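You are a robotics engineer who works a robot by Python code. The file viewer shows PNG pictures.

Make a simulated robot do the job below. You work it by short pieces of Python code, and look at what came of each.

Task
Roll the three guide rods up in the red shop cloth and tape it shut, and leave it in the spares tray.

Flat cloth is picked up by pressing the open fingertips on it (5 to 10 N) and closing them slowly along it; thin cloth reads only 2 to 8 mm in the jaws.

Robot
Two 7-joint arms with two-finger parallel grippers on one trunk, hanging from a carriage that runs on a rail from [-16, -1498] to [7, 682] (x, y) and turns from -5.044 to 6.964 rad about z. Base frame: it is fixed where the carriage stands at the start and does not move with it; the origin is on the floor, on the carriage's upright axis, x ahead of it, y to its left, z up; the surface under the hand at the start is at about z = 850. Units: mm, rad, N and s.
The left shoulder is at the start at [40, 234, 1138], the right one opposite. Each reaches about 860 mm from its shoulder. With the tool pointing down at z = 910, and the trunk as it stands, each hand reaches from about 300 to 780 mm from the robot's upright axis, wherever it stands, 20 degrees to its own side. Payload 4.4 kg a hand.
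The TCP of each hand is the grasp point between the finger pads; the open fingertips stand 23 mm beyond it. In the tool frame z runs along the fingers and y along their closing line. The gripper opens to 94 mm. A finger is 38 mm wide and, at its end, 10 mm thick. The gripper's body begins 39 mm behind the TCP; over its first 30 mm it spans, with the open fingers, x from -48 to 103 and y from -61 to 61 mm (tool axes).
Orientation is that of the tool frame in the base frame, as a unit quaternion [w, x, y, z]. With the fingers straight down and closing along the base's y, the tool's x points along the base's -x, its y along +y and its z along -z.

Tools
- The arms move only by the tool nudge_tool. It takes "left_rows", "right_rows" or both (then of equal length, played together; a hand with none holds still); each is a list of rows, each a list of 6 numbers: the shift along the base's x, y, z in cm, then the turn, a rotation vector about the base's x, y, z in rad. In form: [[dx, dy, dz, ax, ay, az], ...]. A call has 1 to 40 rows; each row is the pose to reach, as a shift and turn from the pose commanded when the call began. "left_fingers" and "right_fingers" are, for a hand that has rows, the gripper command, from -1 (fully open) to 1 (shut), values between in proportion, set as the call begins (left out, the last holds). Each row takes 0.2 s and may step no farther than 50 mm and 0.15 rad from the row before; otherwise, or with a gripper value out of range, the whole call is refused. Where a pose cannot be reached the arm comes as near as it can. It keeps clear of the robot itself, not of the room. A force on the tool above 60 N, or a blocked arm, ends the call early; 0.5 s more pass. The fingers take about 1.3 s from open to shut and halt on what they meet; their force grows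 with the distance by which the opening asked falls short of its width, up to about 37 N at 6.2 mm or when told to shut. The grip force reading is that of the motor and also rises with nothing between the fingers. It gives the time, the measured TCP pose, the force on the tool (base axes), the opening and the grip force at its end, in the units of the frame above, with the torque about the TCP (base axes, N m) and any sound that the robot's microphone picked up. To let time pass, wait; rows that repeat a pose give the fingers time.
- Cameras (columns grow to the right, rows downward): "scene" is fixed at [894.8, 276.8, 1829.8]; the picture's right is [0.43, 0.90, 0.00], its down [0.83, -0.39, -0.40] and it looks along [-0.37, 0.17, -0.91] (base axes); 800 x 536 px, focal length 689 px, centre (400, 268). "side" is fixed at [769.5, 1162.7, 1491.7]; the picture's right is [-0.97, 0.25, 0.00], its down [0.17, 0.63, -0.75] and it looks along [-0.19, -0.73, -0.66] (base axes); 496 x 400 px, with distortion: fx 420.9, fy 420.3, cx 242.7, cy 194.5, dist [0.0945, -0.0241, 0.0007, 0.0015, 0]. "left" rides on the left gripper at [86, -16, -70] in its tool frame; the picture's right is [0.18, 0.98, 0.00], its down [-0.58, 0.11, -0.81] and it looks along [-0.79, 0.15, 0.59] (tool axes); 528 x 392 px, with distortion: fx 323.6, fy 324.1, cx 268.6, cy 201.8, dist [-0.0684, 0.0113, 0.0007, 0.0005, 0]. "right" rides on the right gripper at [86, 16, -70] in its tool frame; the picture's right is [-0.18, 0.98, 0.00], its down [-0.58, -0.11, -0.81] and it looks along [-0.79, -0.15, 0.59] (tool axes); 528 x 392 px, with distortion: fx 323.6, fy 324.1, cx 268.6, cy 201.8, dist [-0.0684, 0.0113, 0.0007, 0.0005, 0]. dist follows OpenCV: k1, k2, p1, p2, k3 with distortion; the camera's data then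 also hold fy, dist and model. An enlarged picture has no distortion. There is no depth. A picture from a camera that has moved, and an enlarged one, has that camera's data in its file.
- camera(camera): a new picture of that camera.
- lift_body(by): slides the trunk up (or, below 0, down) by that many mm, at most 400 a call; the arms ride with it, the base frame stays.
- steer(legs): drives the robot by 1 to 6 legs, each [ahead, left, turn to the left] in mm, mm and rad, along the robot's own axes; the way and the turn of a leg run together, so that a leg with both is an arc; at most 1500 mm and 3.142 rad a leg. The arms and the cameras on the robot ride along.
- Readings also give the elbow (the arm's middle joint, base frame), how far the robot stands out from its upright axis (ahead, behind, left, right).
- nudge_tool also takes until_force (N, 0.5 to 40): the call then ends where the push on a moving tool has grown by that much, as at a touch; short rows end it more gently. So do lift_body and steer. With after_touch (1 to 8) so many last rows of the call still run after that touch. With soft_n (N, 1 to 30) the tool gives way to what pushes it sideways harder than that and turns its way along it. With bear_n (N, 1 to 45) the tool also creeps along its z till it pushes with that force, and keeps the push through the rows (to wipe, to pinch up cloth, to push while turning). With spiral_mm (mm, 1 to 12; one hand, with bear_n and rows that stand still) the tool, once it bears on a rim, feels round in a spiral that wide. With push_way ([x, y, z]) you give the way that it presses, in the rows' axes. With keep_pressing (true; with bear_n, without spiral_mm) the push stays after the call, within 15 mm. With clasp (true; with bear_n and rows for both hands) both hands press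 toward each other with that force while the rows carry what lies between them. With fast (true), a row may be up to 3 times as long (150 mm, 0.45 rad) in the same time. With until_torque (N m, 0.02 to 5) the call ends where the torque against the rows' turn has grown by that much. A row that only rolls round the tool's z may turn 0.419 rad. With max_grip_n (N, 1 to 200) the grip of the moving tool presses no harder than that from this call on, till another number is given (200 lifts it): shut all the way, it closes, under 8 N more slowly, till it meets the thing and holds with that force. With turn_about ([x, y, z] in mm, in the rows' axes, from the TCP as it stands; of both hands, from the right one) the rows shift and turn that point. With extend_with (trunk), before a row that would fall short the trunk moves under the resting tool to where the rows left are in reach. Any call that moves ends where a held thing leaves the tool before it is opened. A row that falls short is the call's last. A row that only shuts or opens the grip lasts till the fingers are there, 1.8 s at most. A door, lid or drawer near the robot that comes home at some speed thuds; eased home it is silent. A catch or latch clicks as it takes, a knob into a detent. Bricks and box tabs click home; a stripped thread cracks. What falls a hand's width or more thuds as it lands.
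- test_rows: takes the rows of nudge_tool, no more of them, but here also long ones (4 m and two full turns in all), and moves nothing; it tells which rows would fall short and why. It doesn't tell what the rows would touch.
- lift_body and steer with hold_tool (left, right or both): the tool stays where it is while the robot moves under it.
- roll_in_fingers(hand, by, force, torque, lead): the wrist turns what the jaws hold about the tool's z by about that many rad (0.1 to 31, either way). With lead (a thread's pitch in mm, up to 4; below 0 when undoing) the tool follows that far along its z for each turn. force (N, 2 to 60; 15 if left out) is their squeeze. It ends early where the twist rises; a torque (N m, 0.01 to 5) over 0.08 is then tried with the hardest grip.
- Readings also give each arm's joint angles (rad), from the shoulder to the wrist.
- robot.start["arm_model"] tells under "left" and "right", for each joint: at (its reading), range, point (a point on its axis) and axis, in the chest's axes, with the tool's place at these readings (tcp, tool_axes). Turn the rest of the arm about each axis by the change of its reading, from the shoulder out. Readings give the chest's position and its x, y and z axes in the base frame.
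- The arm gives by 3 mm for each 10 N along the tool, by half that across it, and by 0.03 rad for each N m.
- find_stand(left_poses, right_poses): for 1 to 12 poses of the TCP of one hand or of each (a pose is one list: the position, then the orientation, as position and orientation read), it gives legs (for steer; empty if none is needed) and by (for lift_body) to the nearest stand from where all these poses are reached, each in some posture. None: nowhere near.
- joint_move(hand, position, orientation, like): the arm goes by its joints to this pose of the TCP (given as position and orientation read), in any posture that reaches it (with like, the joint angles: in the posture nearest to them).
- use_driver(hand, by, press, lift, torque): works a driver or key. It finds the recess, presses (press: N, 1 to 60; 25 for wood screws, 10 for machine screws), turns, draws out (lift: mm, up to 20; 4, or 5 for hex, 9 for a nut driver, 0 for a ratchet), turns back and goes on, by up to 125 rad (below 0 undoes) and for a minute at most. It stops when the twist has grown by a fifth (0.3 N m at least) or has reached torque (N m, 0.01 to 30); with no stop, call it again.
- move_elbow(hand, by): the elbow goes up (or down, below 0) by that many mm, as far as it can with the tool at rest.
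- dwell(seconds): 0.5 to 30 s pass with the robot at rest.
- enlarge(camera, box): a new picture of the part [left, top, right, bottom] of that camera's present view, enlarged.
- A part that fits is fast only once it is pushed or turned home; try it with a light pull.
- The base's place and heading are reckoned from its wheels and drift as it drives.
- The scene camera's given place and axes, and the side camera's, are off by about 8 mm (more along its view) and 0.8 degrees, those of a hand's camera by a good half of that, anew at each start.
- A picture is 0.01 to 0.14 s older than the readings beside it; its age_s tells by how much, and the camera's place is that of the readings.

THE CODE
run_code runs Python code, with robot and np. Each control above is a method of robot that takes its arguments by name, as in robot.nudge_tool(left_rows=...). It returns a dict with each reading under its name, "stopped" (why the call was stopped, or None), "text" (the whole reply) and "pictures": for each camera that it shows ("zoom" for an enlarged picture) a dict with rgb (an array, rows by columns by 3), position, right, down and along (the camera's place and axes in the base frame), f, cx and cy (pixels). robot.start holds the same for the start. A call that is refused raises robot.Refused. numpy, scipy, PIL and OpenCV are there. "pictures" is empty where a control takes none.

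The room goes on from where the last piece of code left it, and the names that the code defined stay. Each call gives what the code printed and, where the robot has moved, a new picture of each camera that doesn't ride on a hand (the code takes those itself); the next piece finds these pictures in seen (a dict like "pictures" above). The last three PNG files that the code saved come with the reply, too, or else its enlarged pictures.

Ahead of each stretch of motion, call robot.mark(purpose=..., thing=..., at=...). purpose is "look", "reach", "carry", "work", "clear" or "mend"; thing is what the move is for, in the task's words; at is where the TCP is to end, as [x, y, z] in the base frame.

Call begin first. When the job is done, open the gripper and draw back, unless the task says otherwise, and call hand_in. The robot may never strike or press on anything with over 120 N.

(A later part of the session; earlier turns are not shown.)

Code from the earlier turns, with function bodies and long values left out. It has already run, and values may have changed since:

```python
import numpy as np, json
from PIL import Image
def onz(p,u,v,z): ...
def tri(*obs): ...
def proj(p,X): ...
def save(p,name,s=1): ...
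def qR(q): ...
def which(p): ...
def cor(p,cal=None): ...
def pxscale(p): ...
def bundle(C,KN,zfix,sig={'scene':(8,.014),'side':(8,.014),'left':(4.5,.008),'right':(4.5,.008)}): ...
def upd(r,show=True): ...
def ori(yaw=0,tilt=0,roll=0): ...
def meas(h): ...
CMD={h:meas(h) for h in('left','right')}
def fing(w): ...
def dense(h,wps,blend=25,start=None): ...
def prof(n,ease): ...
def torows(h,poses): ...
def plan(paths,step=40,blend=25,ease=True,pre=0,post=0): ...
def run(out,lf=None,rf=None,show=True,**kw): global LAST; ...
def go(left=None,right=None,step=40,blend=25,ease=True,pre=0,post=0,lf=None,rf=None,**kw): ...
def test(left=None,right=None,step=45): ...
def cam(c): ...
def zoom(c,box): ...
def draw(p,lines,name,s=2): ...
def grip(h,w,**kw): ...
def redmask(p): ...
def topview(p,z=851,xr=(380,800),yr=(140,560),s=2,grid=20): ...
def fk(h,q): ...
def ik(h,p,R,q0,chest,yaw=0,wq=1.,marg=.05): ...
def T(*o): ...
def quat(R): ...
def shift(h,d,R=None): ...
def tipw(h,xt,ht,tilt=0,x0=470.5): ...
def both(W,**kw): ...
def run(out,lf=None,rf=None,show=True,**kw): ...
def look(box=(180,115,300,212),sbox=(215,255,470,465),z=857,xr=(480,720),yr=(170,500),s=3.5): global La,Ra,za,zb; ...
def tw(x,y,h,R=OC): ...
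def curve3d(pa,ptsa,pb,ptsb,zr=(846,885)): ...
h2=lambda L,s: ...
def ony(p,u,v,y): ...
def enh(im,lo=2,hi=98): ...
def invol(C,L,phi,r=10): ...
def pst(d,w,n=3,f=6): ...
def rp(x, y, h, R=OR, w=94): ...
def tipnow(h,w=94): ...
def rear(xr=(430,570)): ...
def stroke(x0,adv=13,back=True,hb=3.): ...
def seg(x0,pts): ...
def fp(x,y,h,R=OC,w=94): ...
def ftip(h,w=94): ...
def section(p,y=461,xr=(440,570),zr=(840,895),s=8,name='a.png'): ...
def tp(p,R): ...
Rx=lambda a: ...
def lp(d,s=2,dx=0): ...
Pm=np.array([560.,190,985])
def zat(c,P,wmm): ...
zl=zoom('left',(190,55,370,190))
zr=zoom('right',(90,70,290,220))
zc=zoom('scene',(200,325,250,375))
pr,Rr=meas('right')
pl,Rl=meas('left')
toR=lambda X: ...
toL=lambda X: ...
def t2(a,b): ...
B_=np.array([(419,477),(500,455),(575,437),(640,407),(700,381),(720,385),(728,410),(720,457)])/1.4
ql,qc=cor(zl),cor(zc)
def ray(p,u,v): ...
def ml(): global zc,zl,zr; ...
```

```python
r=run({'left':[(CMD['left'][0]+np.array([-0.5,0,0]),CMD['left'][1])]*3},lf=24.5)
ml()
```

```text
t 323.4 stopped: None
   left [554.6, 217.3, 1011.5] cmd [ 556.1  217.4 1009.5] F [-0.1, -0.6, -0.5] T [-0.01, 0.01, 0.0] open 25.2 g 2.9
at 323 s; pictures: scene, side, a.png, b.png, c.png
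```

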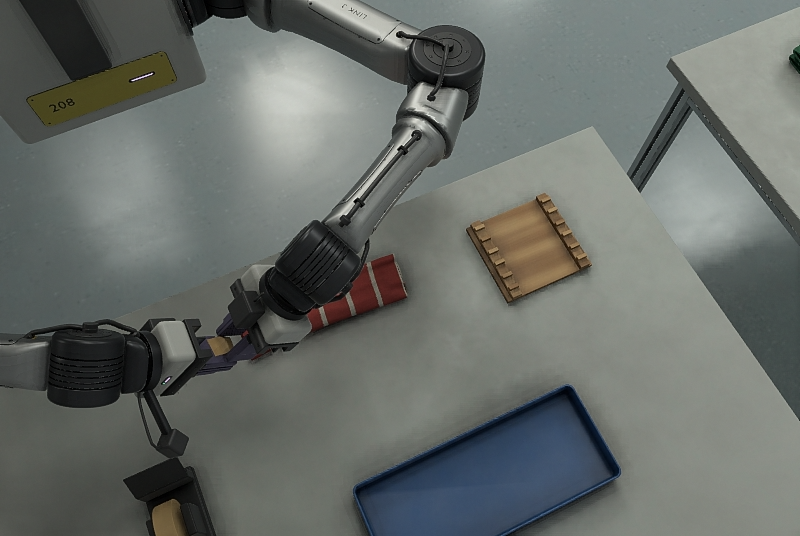

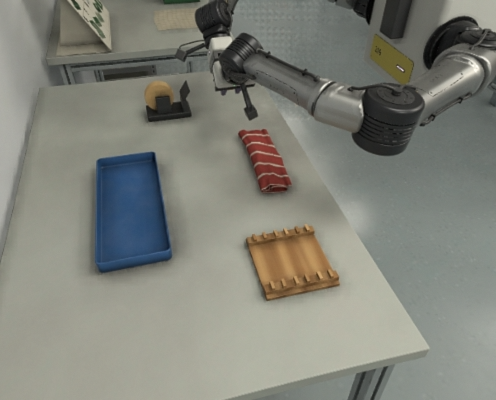

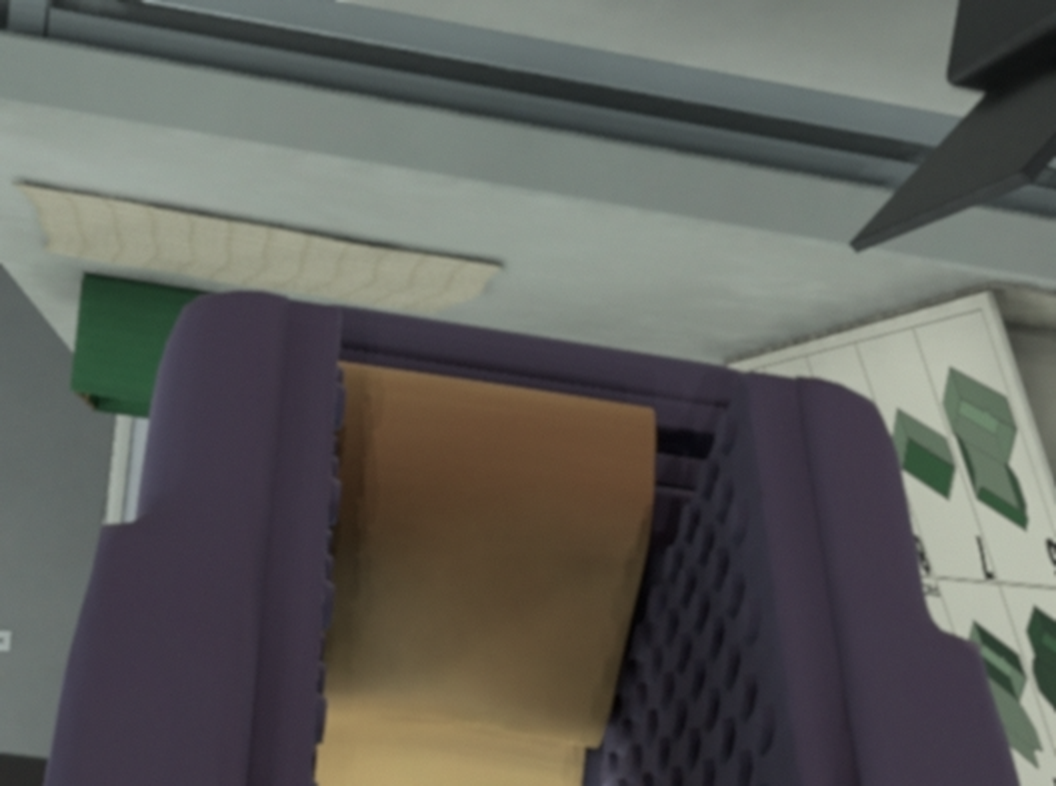

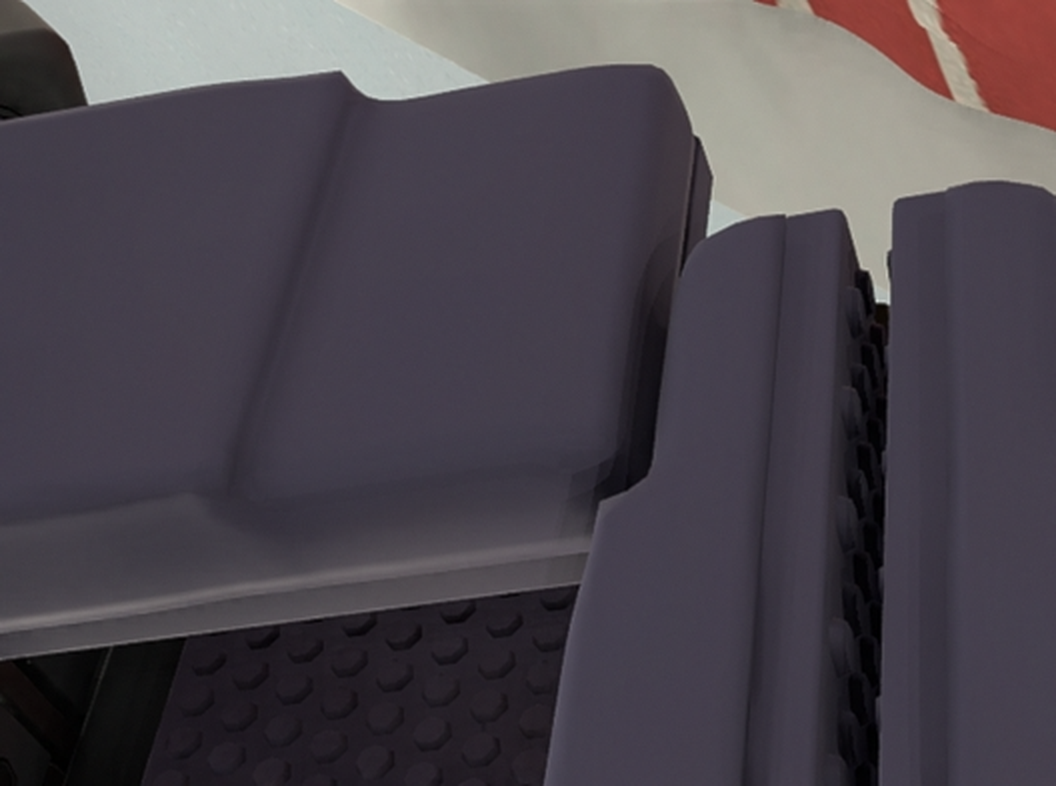

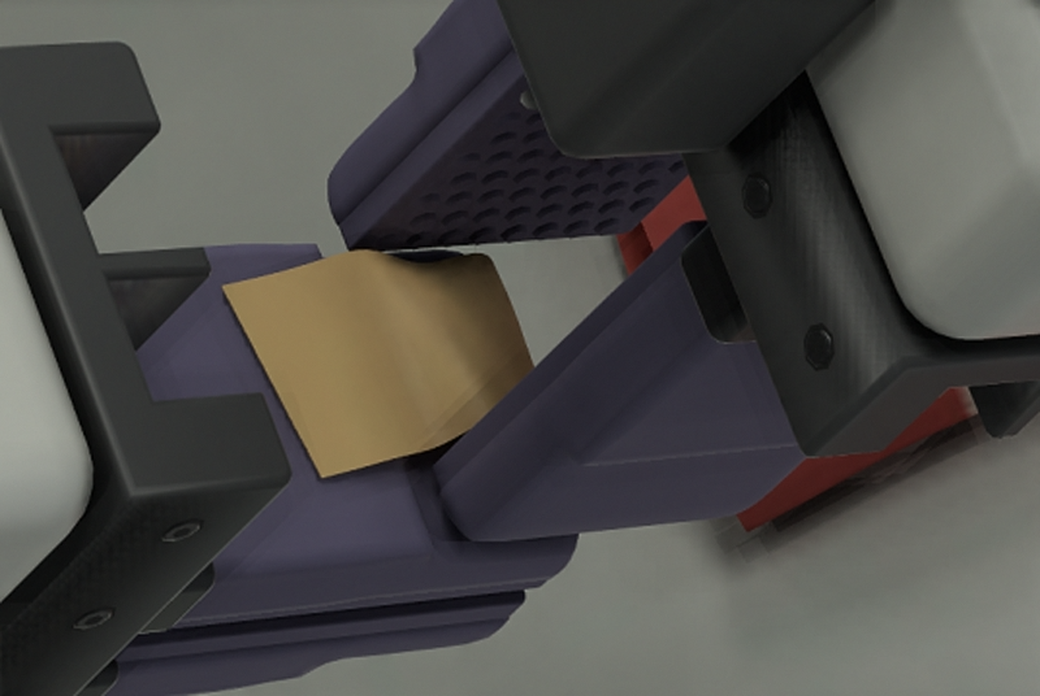

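```python
r=go(left=[lp(7,4,-3.9),lp(11,10,-3.9)],step=2.2,blend=3,post=1)
ml()
```

```text
t 325.1 stopped: None
   left [555.4, 227.4, 1010.5] cmd [ 556.1  228.8 1009.7] F [-0.4, -1.0, -0.8] T [0.02, 0.03, -0.03] open 24.6 g 2.1
at 325 s; pictures: scene, side, a.png, b.png, c.png
```

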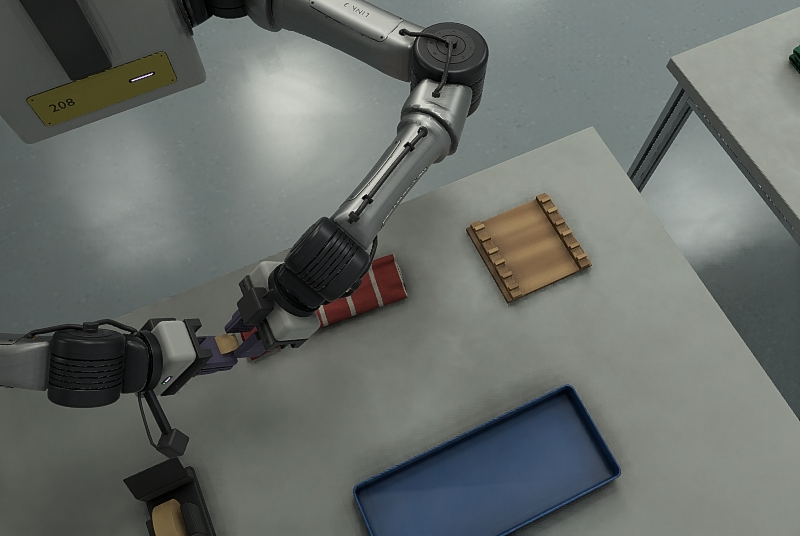

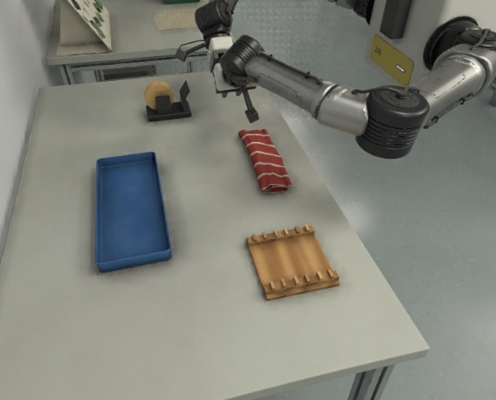

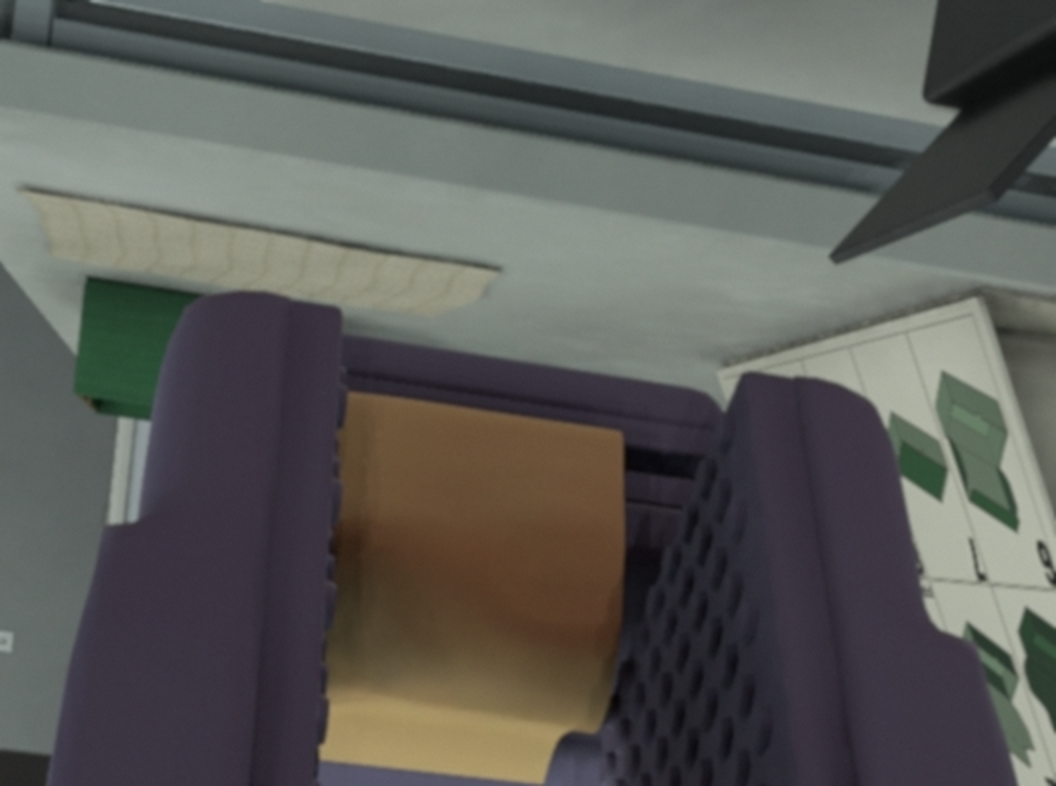

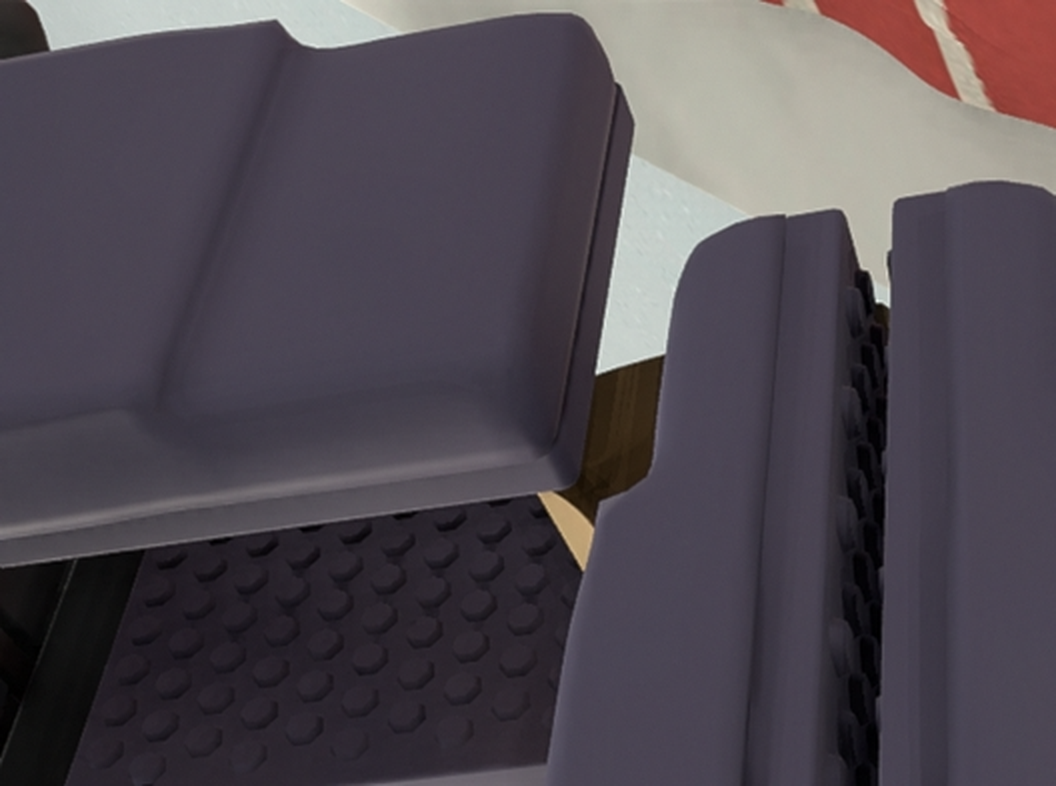

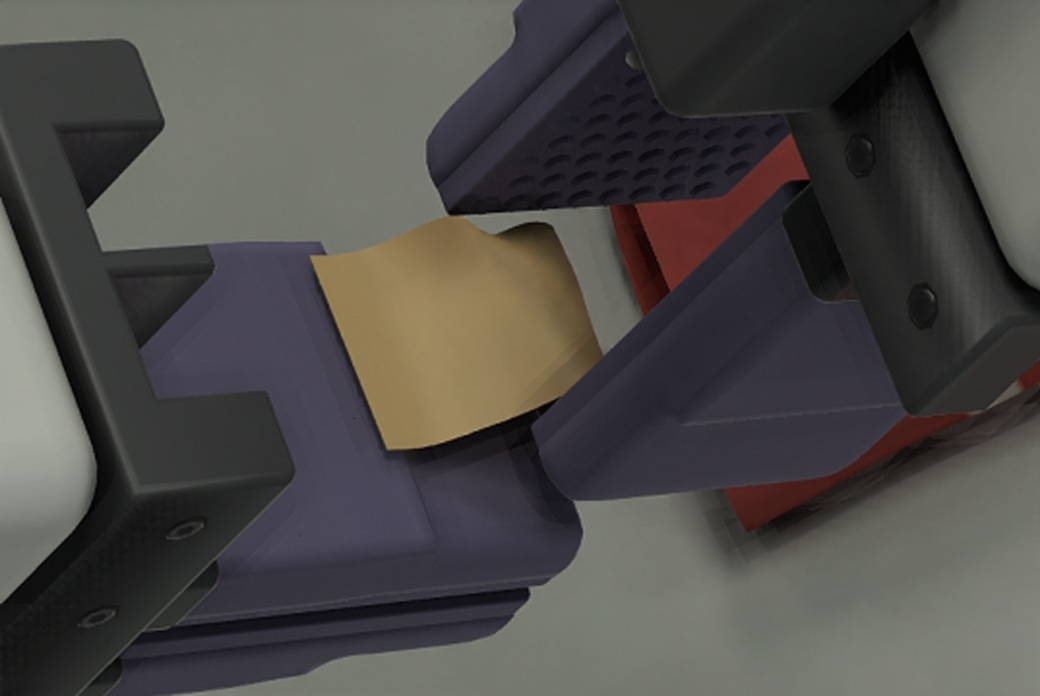

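```python
r=go(left=[lp(16,15,-3.9)],step=2.2,post=1)
ml()
```

```text
t 326.5 stopped: None
   left [554.9, 235.7, 1010.6] cmd [ 556.1  235.9 1009.7] F [-0.2, -0.2, 0.0] T [0.01, 0.03, 0.02] open 24.6 g 0.1
at 327 s; pictures: scene, side, a.png, b.png, c.png
```

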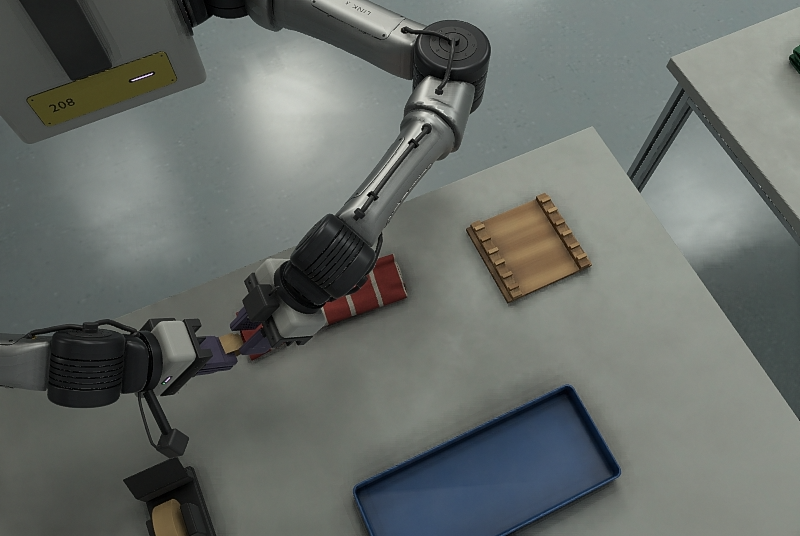

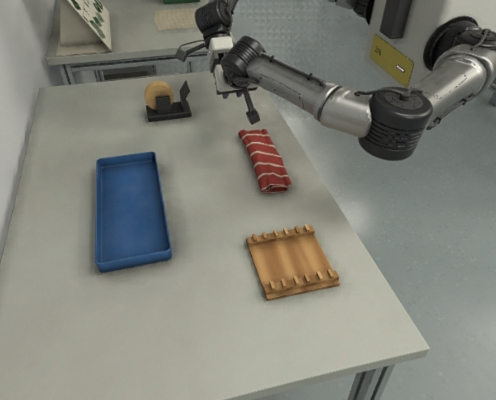

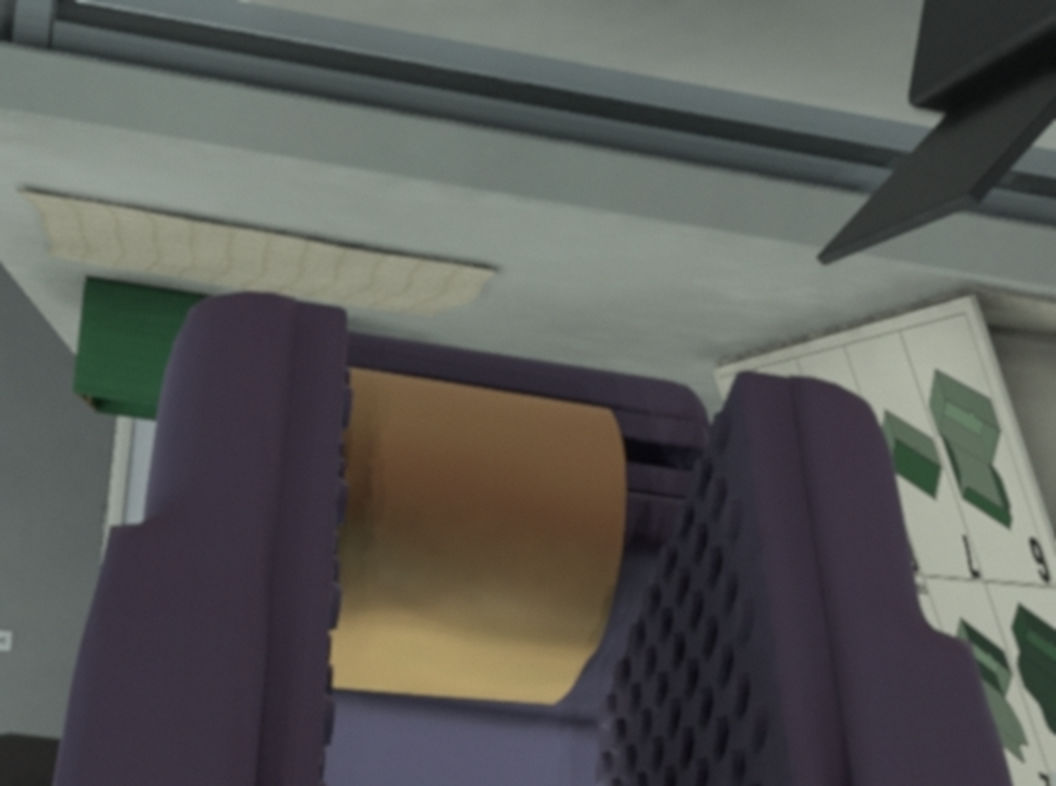

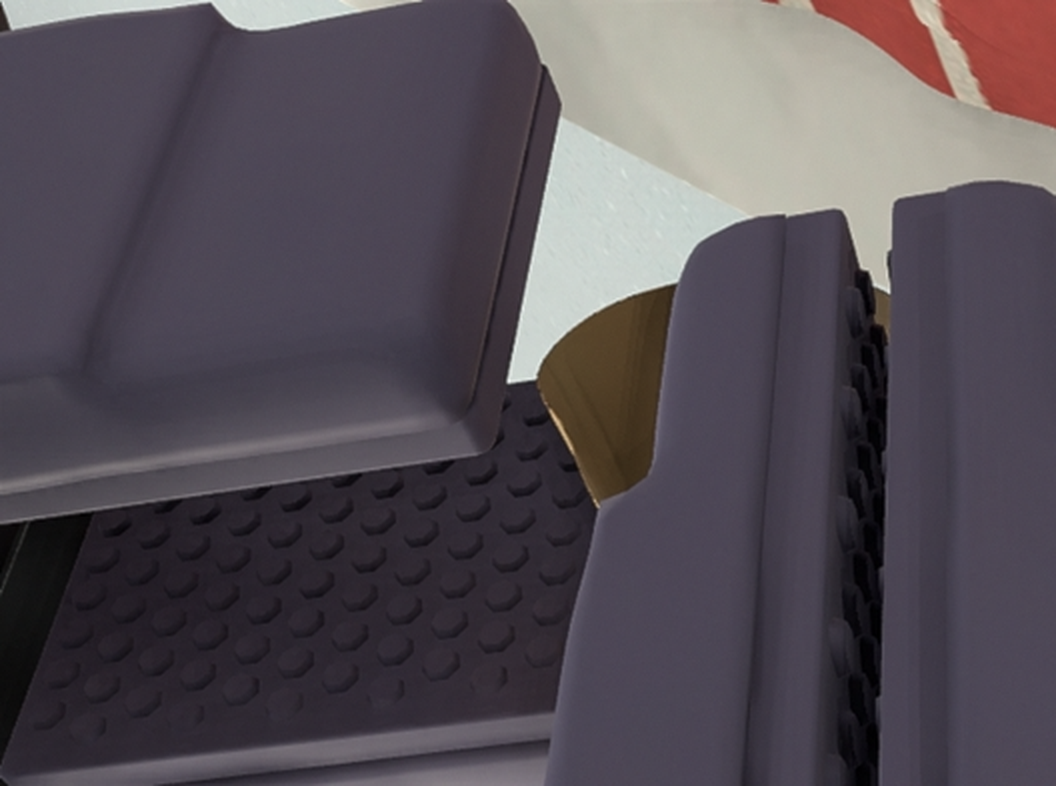

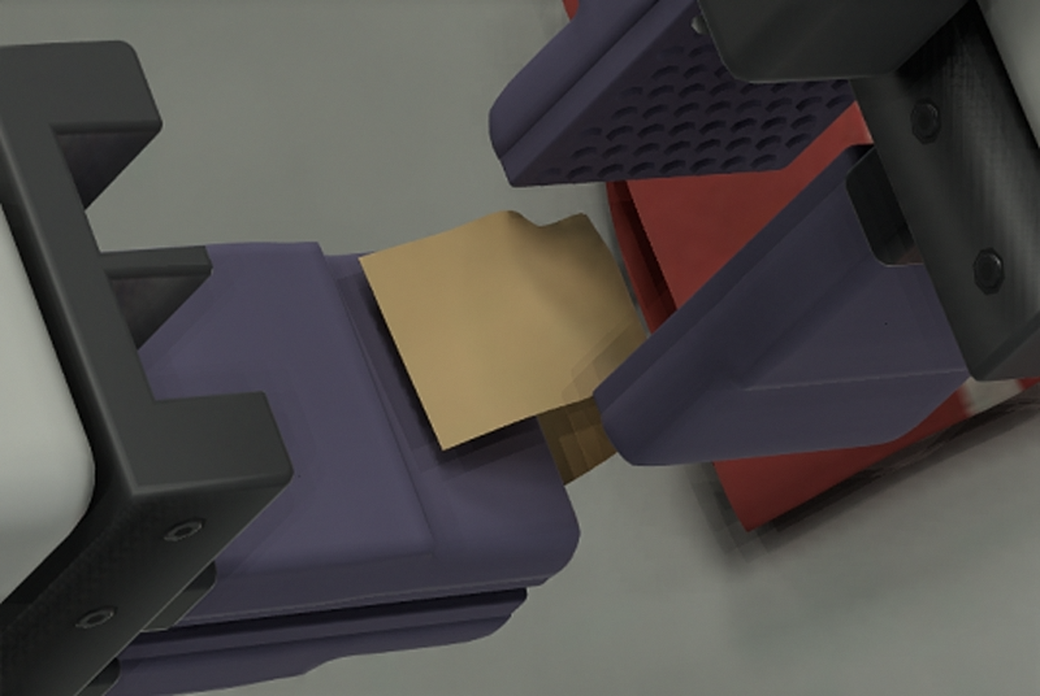

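```python
pr,Rr=meas('right')
def inR(p,u,v,x):
    o,d=ray(p,u,v);o2,d2=Rr.inv().apply(o-pr),Rr.inv().apply(d);return (o2+d2*(x-o2[0])/d2[0])
for nm,u,v,x in(('pad tip corner',838,210,18),('back tip',700,245,18),('back at step',652,472,18),('step top',603,503,18),('L tip corner a',560,103,8.5),('L tip corner b',495,448,8.5)):
    print(nm,inR(zr,u/2,v/2,x).round(1))
for u,v in((680,285),(640,295),(600,310),(560,340),(540,380),(550,410),(575,465),(597,500)):
    print(inR(zr,u/2,v/2,8.3).round(1))
pl,Rl=meas('left')
print('left tip centre in R',Rr.inv().apply(pl+Rl.apply([0,0,23])-pr).round(1))
Ra=cam('right');La=cam('left')
zs=zat('side',Pm+[0,0,5],110);save(zs,'c.png',1.6)
zc2=zoom('scene',(212,326,252,364));save(zc2,'b.png',1.4)
```

```text
pad tip corner [18.  -2.1 22.2]
back tip [ 18.  -10.6  20.9]
back at step [ 18.  -11.9   1.8]
step top [ 18.  -14.5  -0.1]
L tip corner a [  8.5 -27.1  53.9]
L tip corner b [  8.5 -26.8  16.3]
[  8.3 -15.6  30.1]
[  8.3 -18.4  29.7]
[  8.3 -21.2  28.8]
[  8.3 -23.7  26.2]
[  8.3 -24.6  22.5]
[  8.3 -23.6  19.4]
[  8.3 -21.2  13.8]
[  8.3 -19.3  10.4]
left tip centre in R [ -4.7 -26.5  36.7]
at 327 s; pictures: c.png, b.png
```

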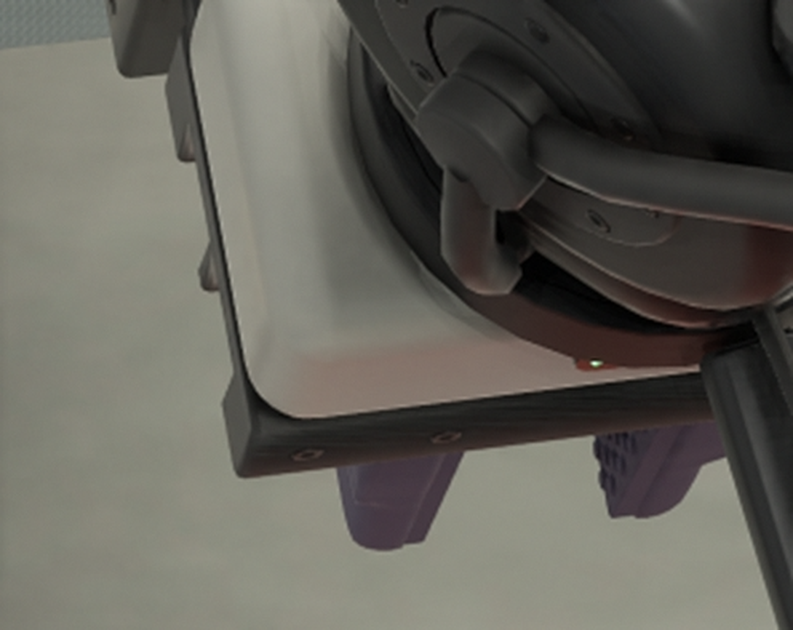

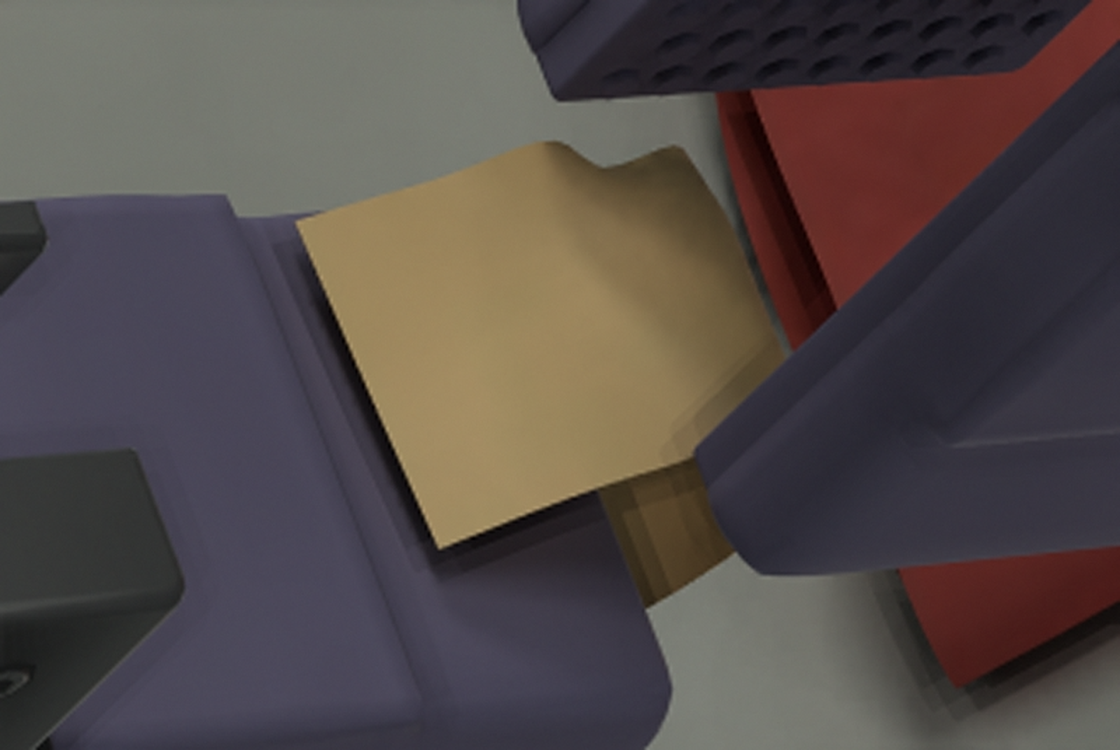

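```python
r=go(left=[lp(15,-8,-3.2),lp(8.5,-22,-3.2)],step=9,blend=8,lf=35,post=1)
r=go(left=[lp(5.5,-22,-3.2)],step=2,until_force=2.5,post=1)
ml()
print('left tip centre in R',Rr.inv().apply(meas('left')[0]+meas('left')[1].apply([0,0,23])-meas('right')[0]).round(1))
zl=zoom('left',(190,40,370,175));save(zl,'a.png',2)
```

```text
t 328.3 stopped: None
   left [555.9, 204.7, 1031.4] cmd [ 556.8  204.4 1030.5] F [0.5, 0.6, -0.4] T [-0.02, 0.0, -0.02] open 35.1 g 0.0
t 329.1 stopped: None
   left [556.0, 203.2, 1028.2] cmd [ 556.8  202.3 1028.4] F [-0.2, -0.2, -0.6] T [0.02, -0.04, -0.01] open 35.1 g 0.1
left tip centre in R [ -3.5 -15.7   1.4]
at 329 s; pictures: scene, side, b.png, c.png, a.png
```

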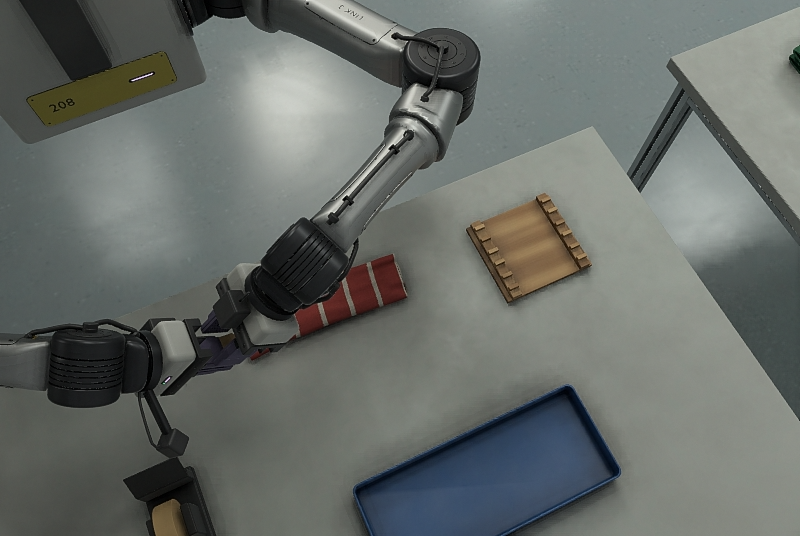

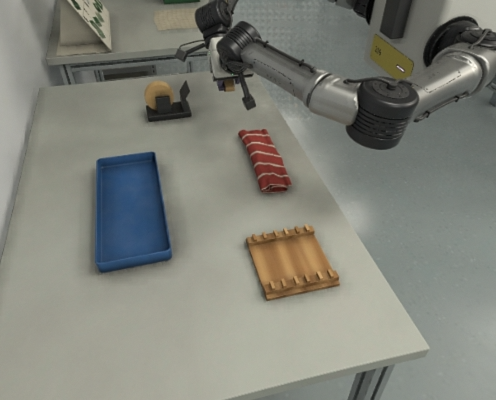

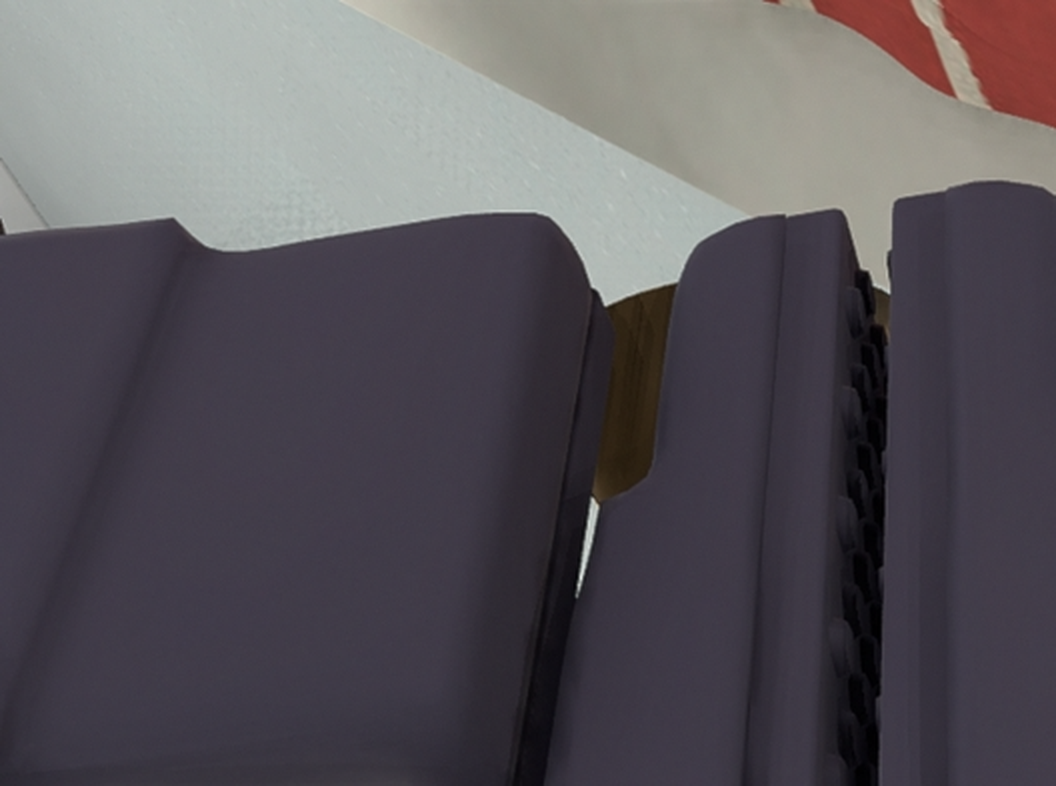

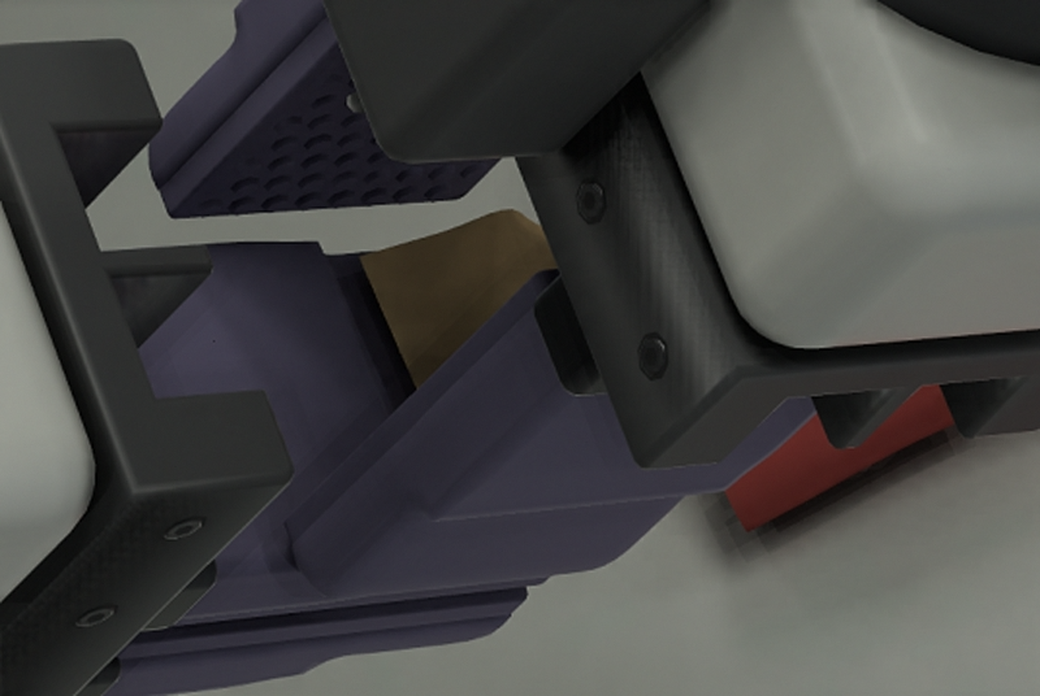

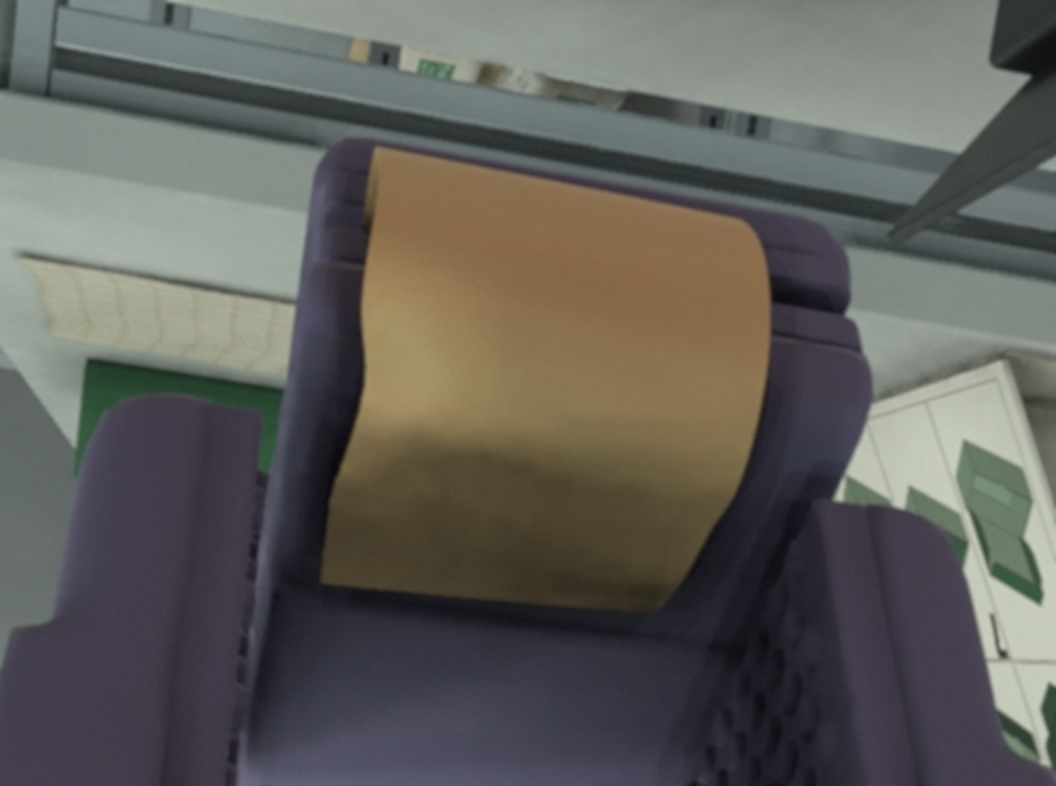

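```python
r=run({'left':[lp(5.8,-20.5,-3.0)]*3},lf=24.2)
zl0=zoom('left',(190,40,370,175))
r=go(left=[lp(14,-19.5,-3.0)],step=2.2,post=1)
ml();zl=zoom('left',(190,40,370,175));Image.fromarray(np.hstack([zl0['rgb'],zl['rgb']]).astype('uint8')).resize((1584,590),Image.LANCZOS).save('a.png')
```

```text
t 330.1 stopped: None
   left [556.1, 204.3, 1028.9] cmd [ 557.   203.6 1027.6] F [-0.9, -0.5, 0.3] T [0.01, -0.02, 0.01] open 24.4 g 0.1
t 331.6 stopped: None
   left [557.1, 208.3, 1032.8] cmd [ 557.   210.1 1032.7] F [0.0, -0.9, 0.3] T [0.01, -0.03, 0.04] open 24.2 g 0.0
at 332 s; pictures: scene, side, b.png, c.png, a.png
```

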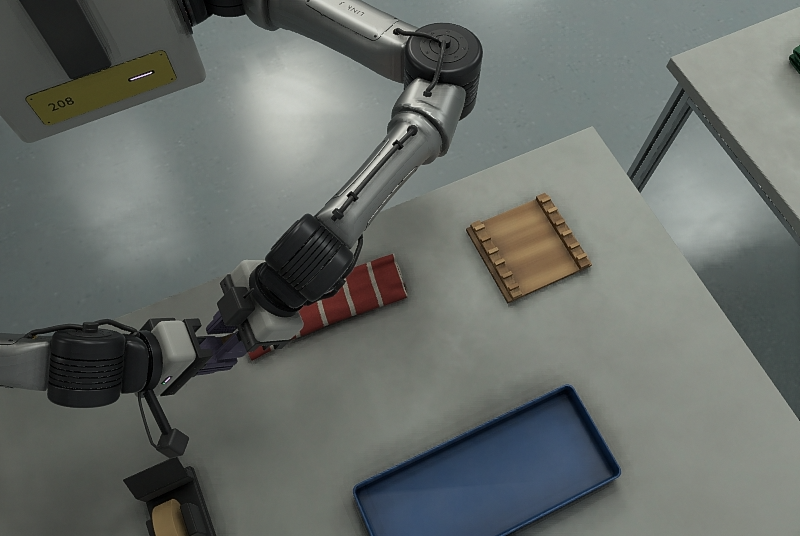

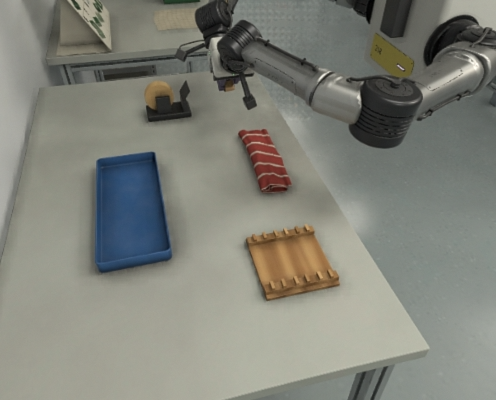

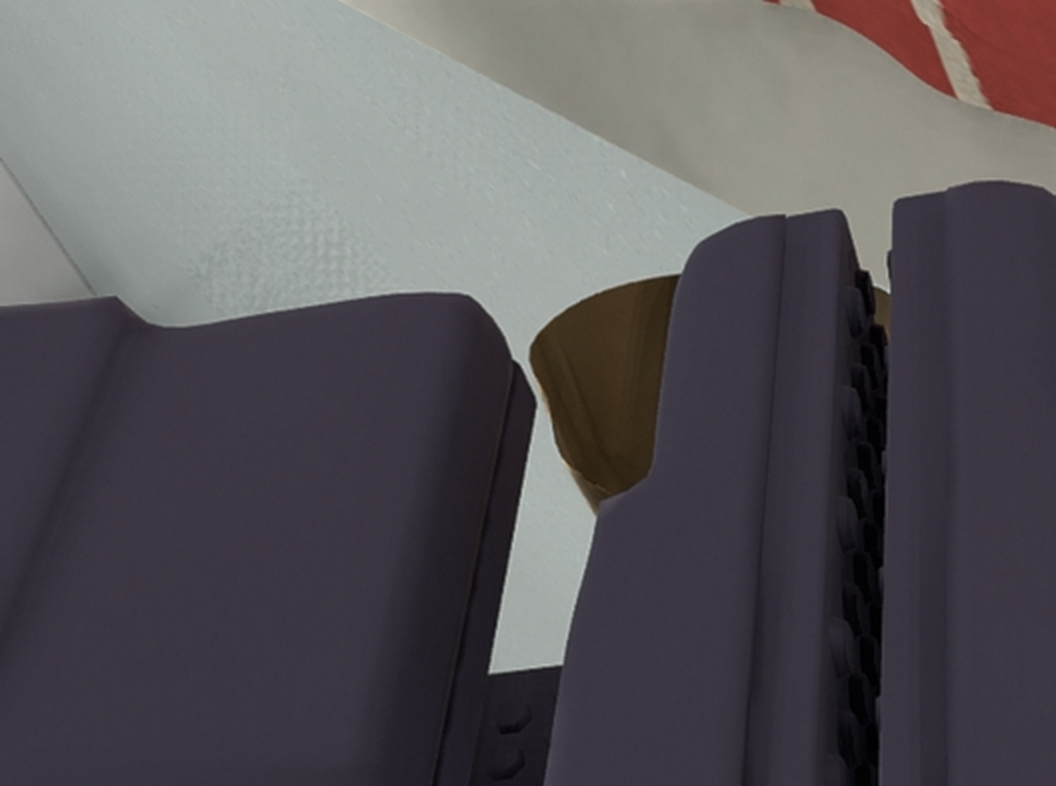

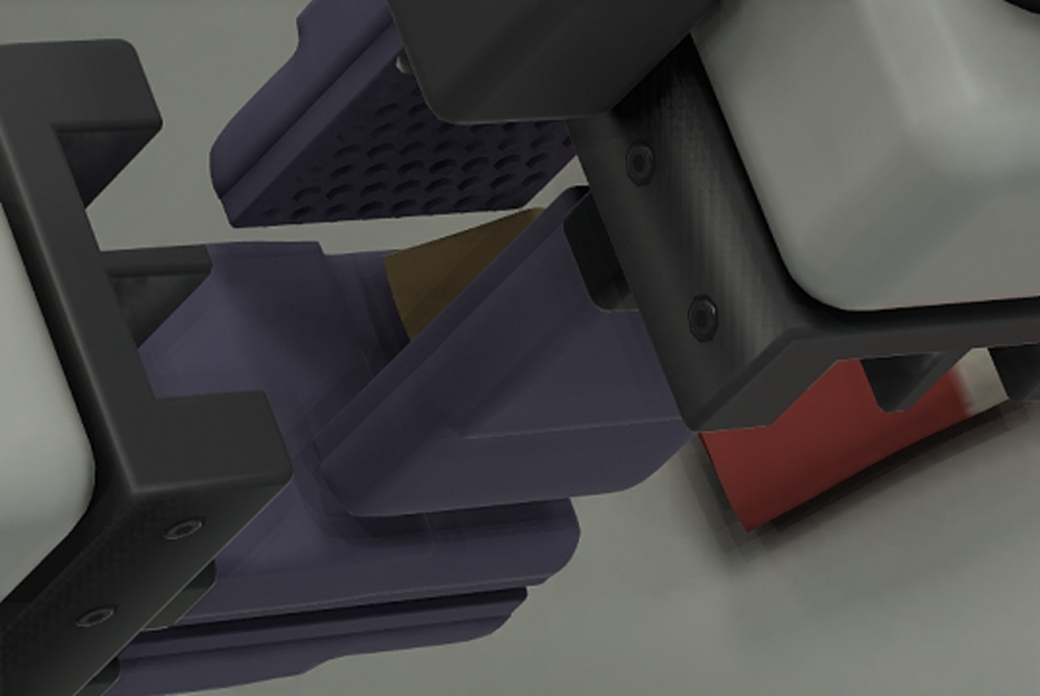

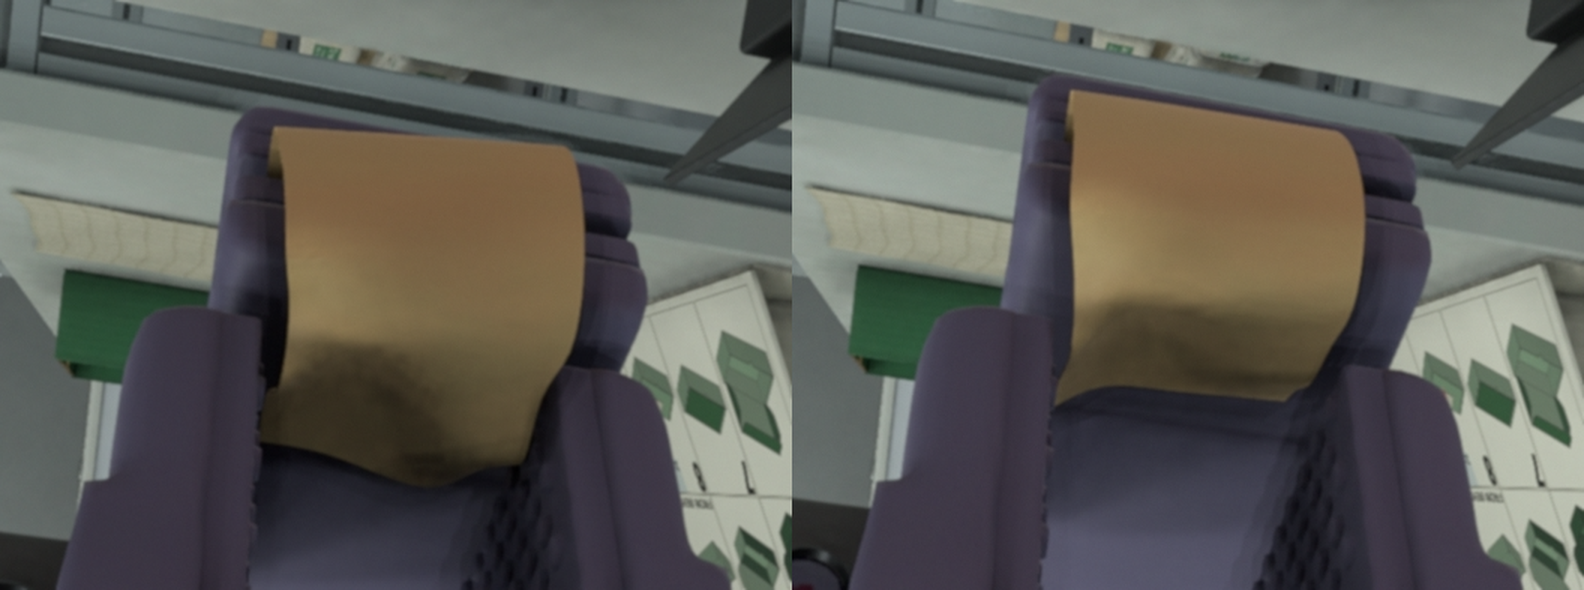

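```python
r=go(left=[lp(15,-12,-3.3),lp(13,4,-3.3),lp(6.5,6,-3.3)],step=8,blend=5,lf=35,post=1)
zl0=zoom('left',(190,70,370,205))
r=run({'left':[CMD['left']]*3},lf=23.5)
ml();zl=zoom('left',(190,70,370,205));Image.fromarray(np.hstack([zl0['rgb'],zl['rgb']]).astype('uint8')).resize((1584,590),Image.LANCZOS).save('a.png')
print('left tip centre in R',Rr.inv().apply(meas('left')[0]+meas('left')[1].apply([0,0,23])-meas('right')[0]).round(1))
```

```text
t 333.1 stopped: None
   left [555.5, 222.7, 1009.6] cmd [ 556.7  222.8 1009.3] F [-0.6, 0.8, 0.7] T [0.01, 0.0, -0.03] open 35.4 g 0.1
t 334.3 stopped: None
   left [555.5, 222.9, 1009.5] cmd [ 556.7  222.8 1009.3] F [-0.6, -0.2, 0.4] T [0.0, -0.01, 0.01] open 23.4 g 0.1
left tip centre in R [ -4.1 -16.5  28.7]
at 334 s; pictures: scene, side, b.png, c.png, a.png
```

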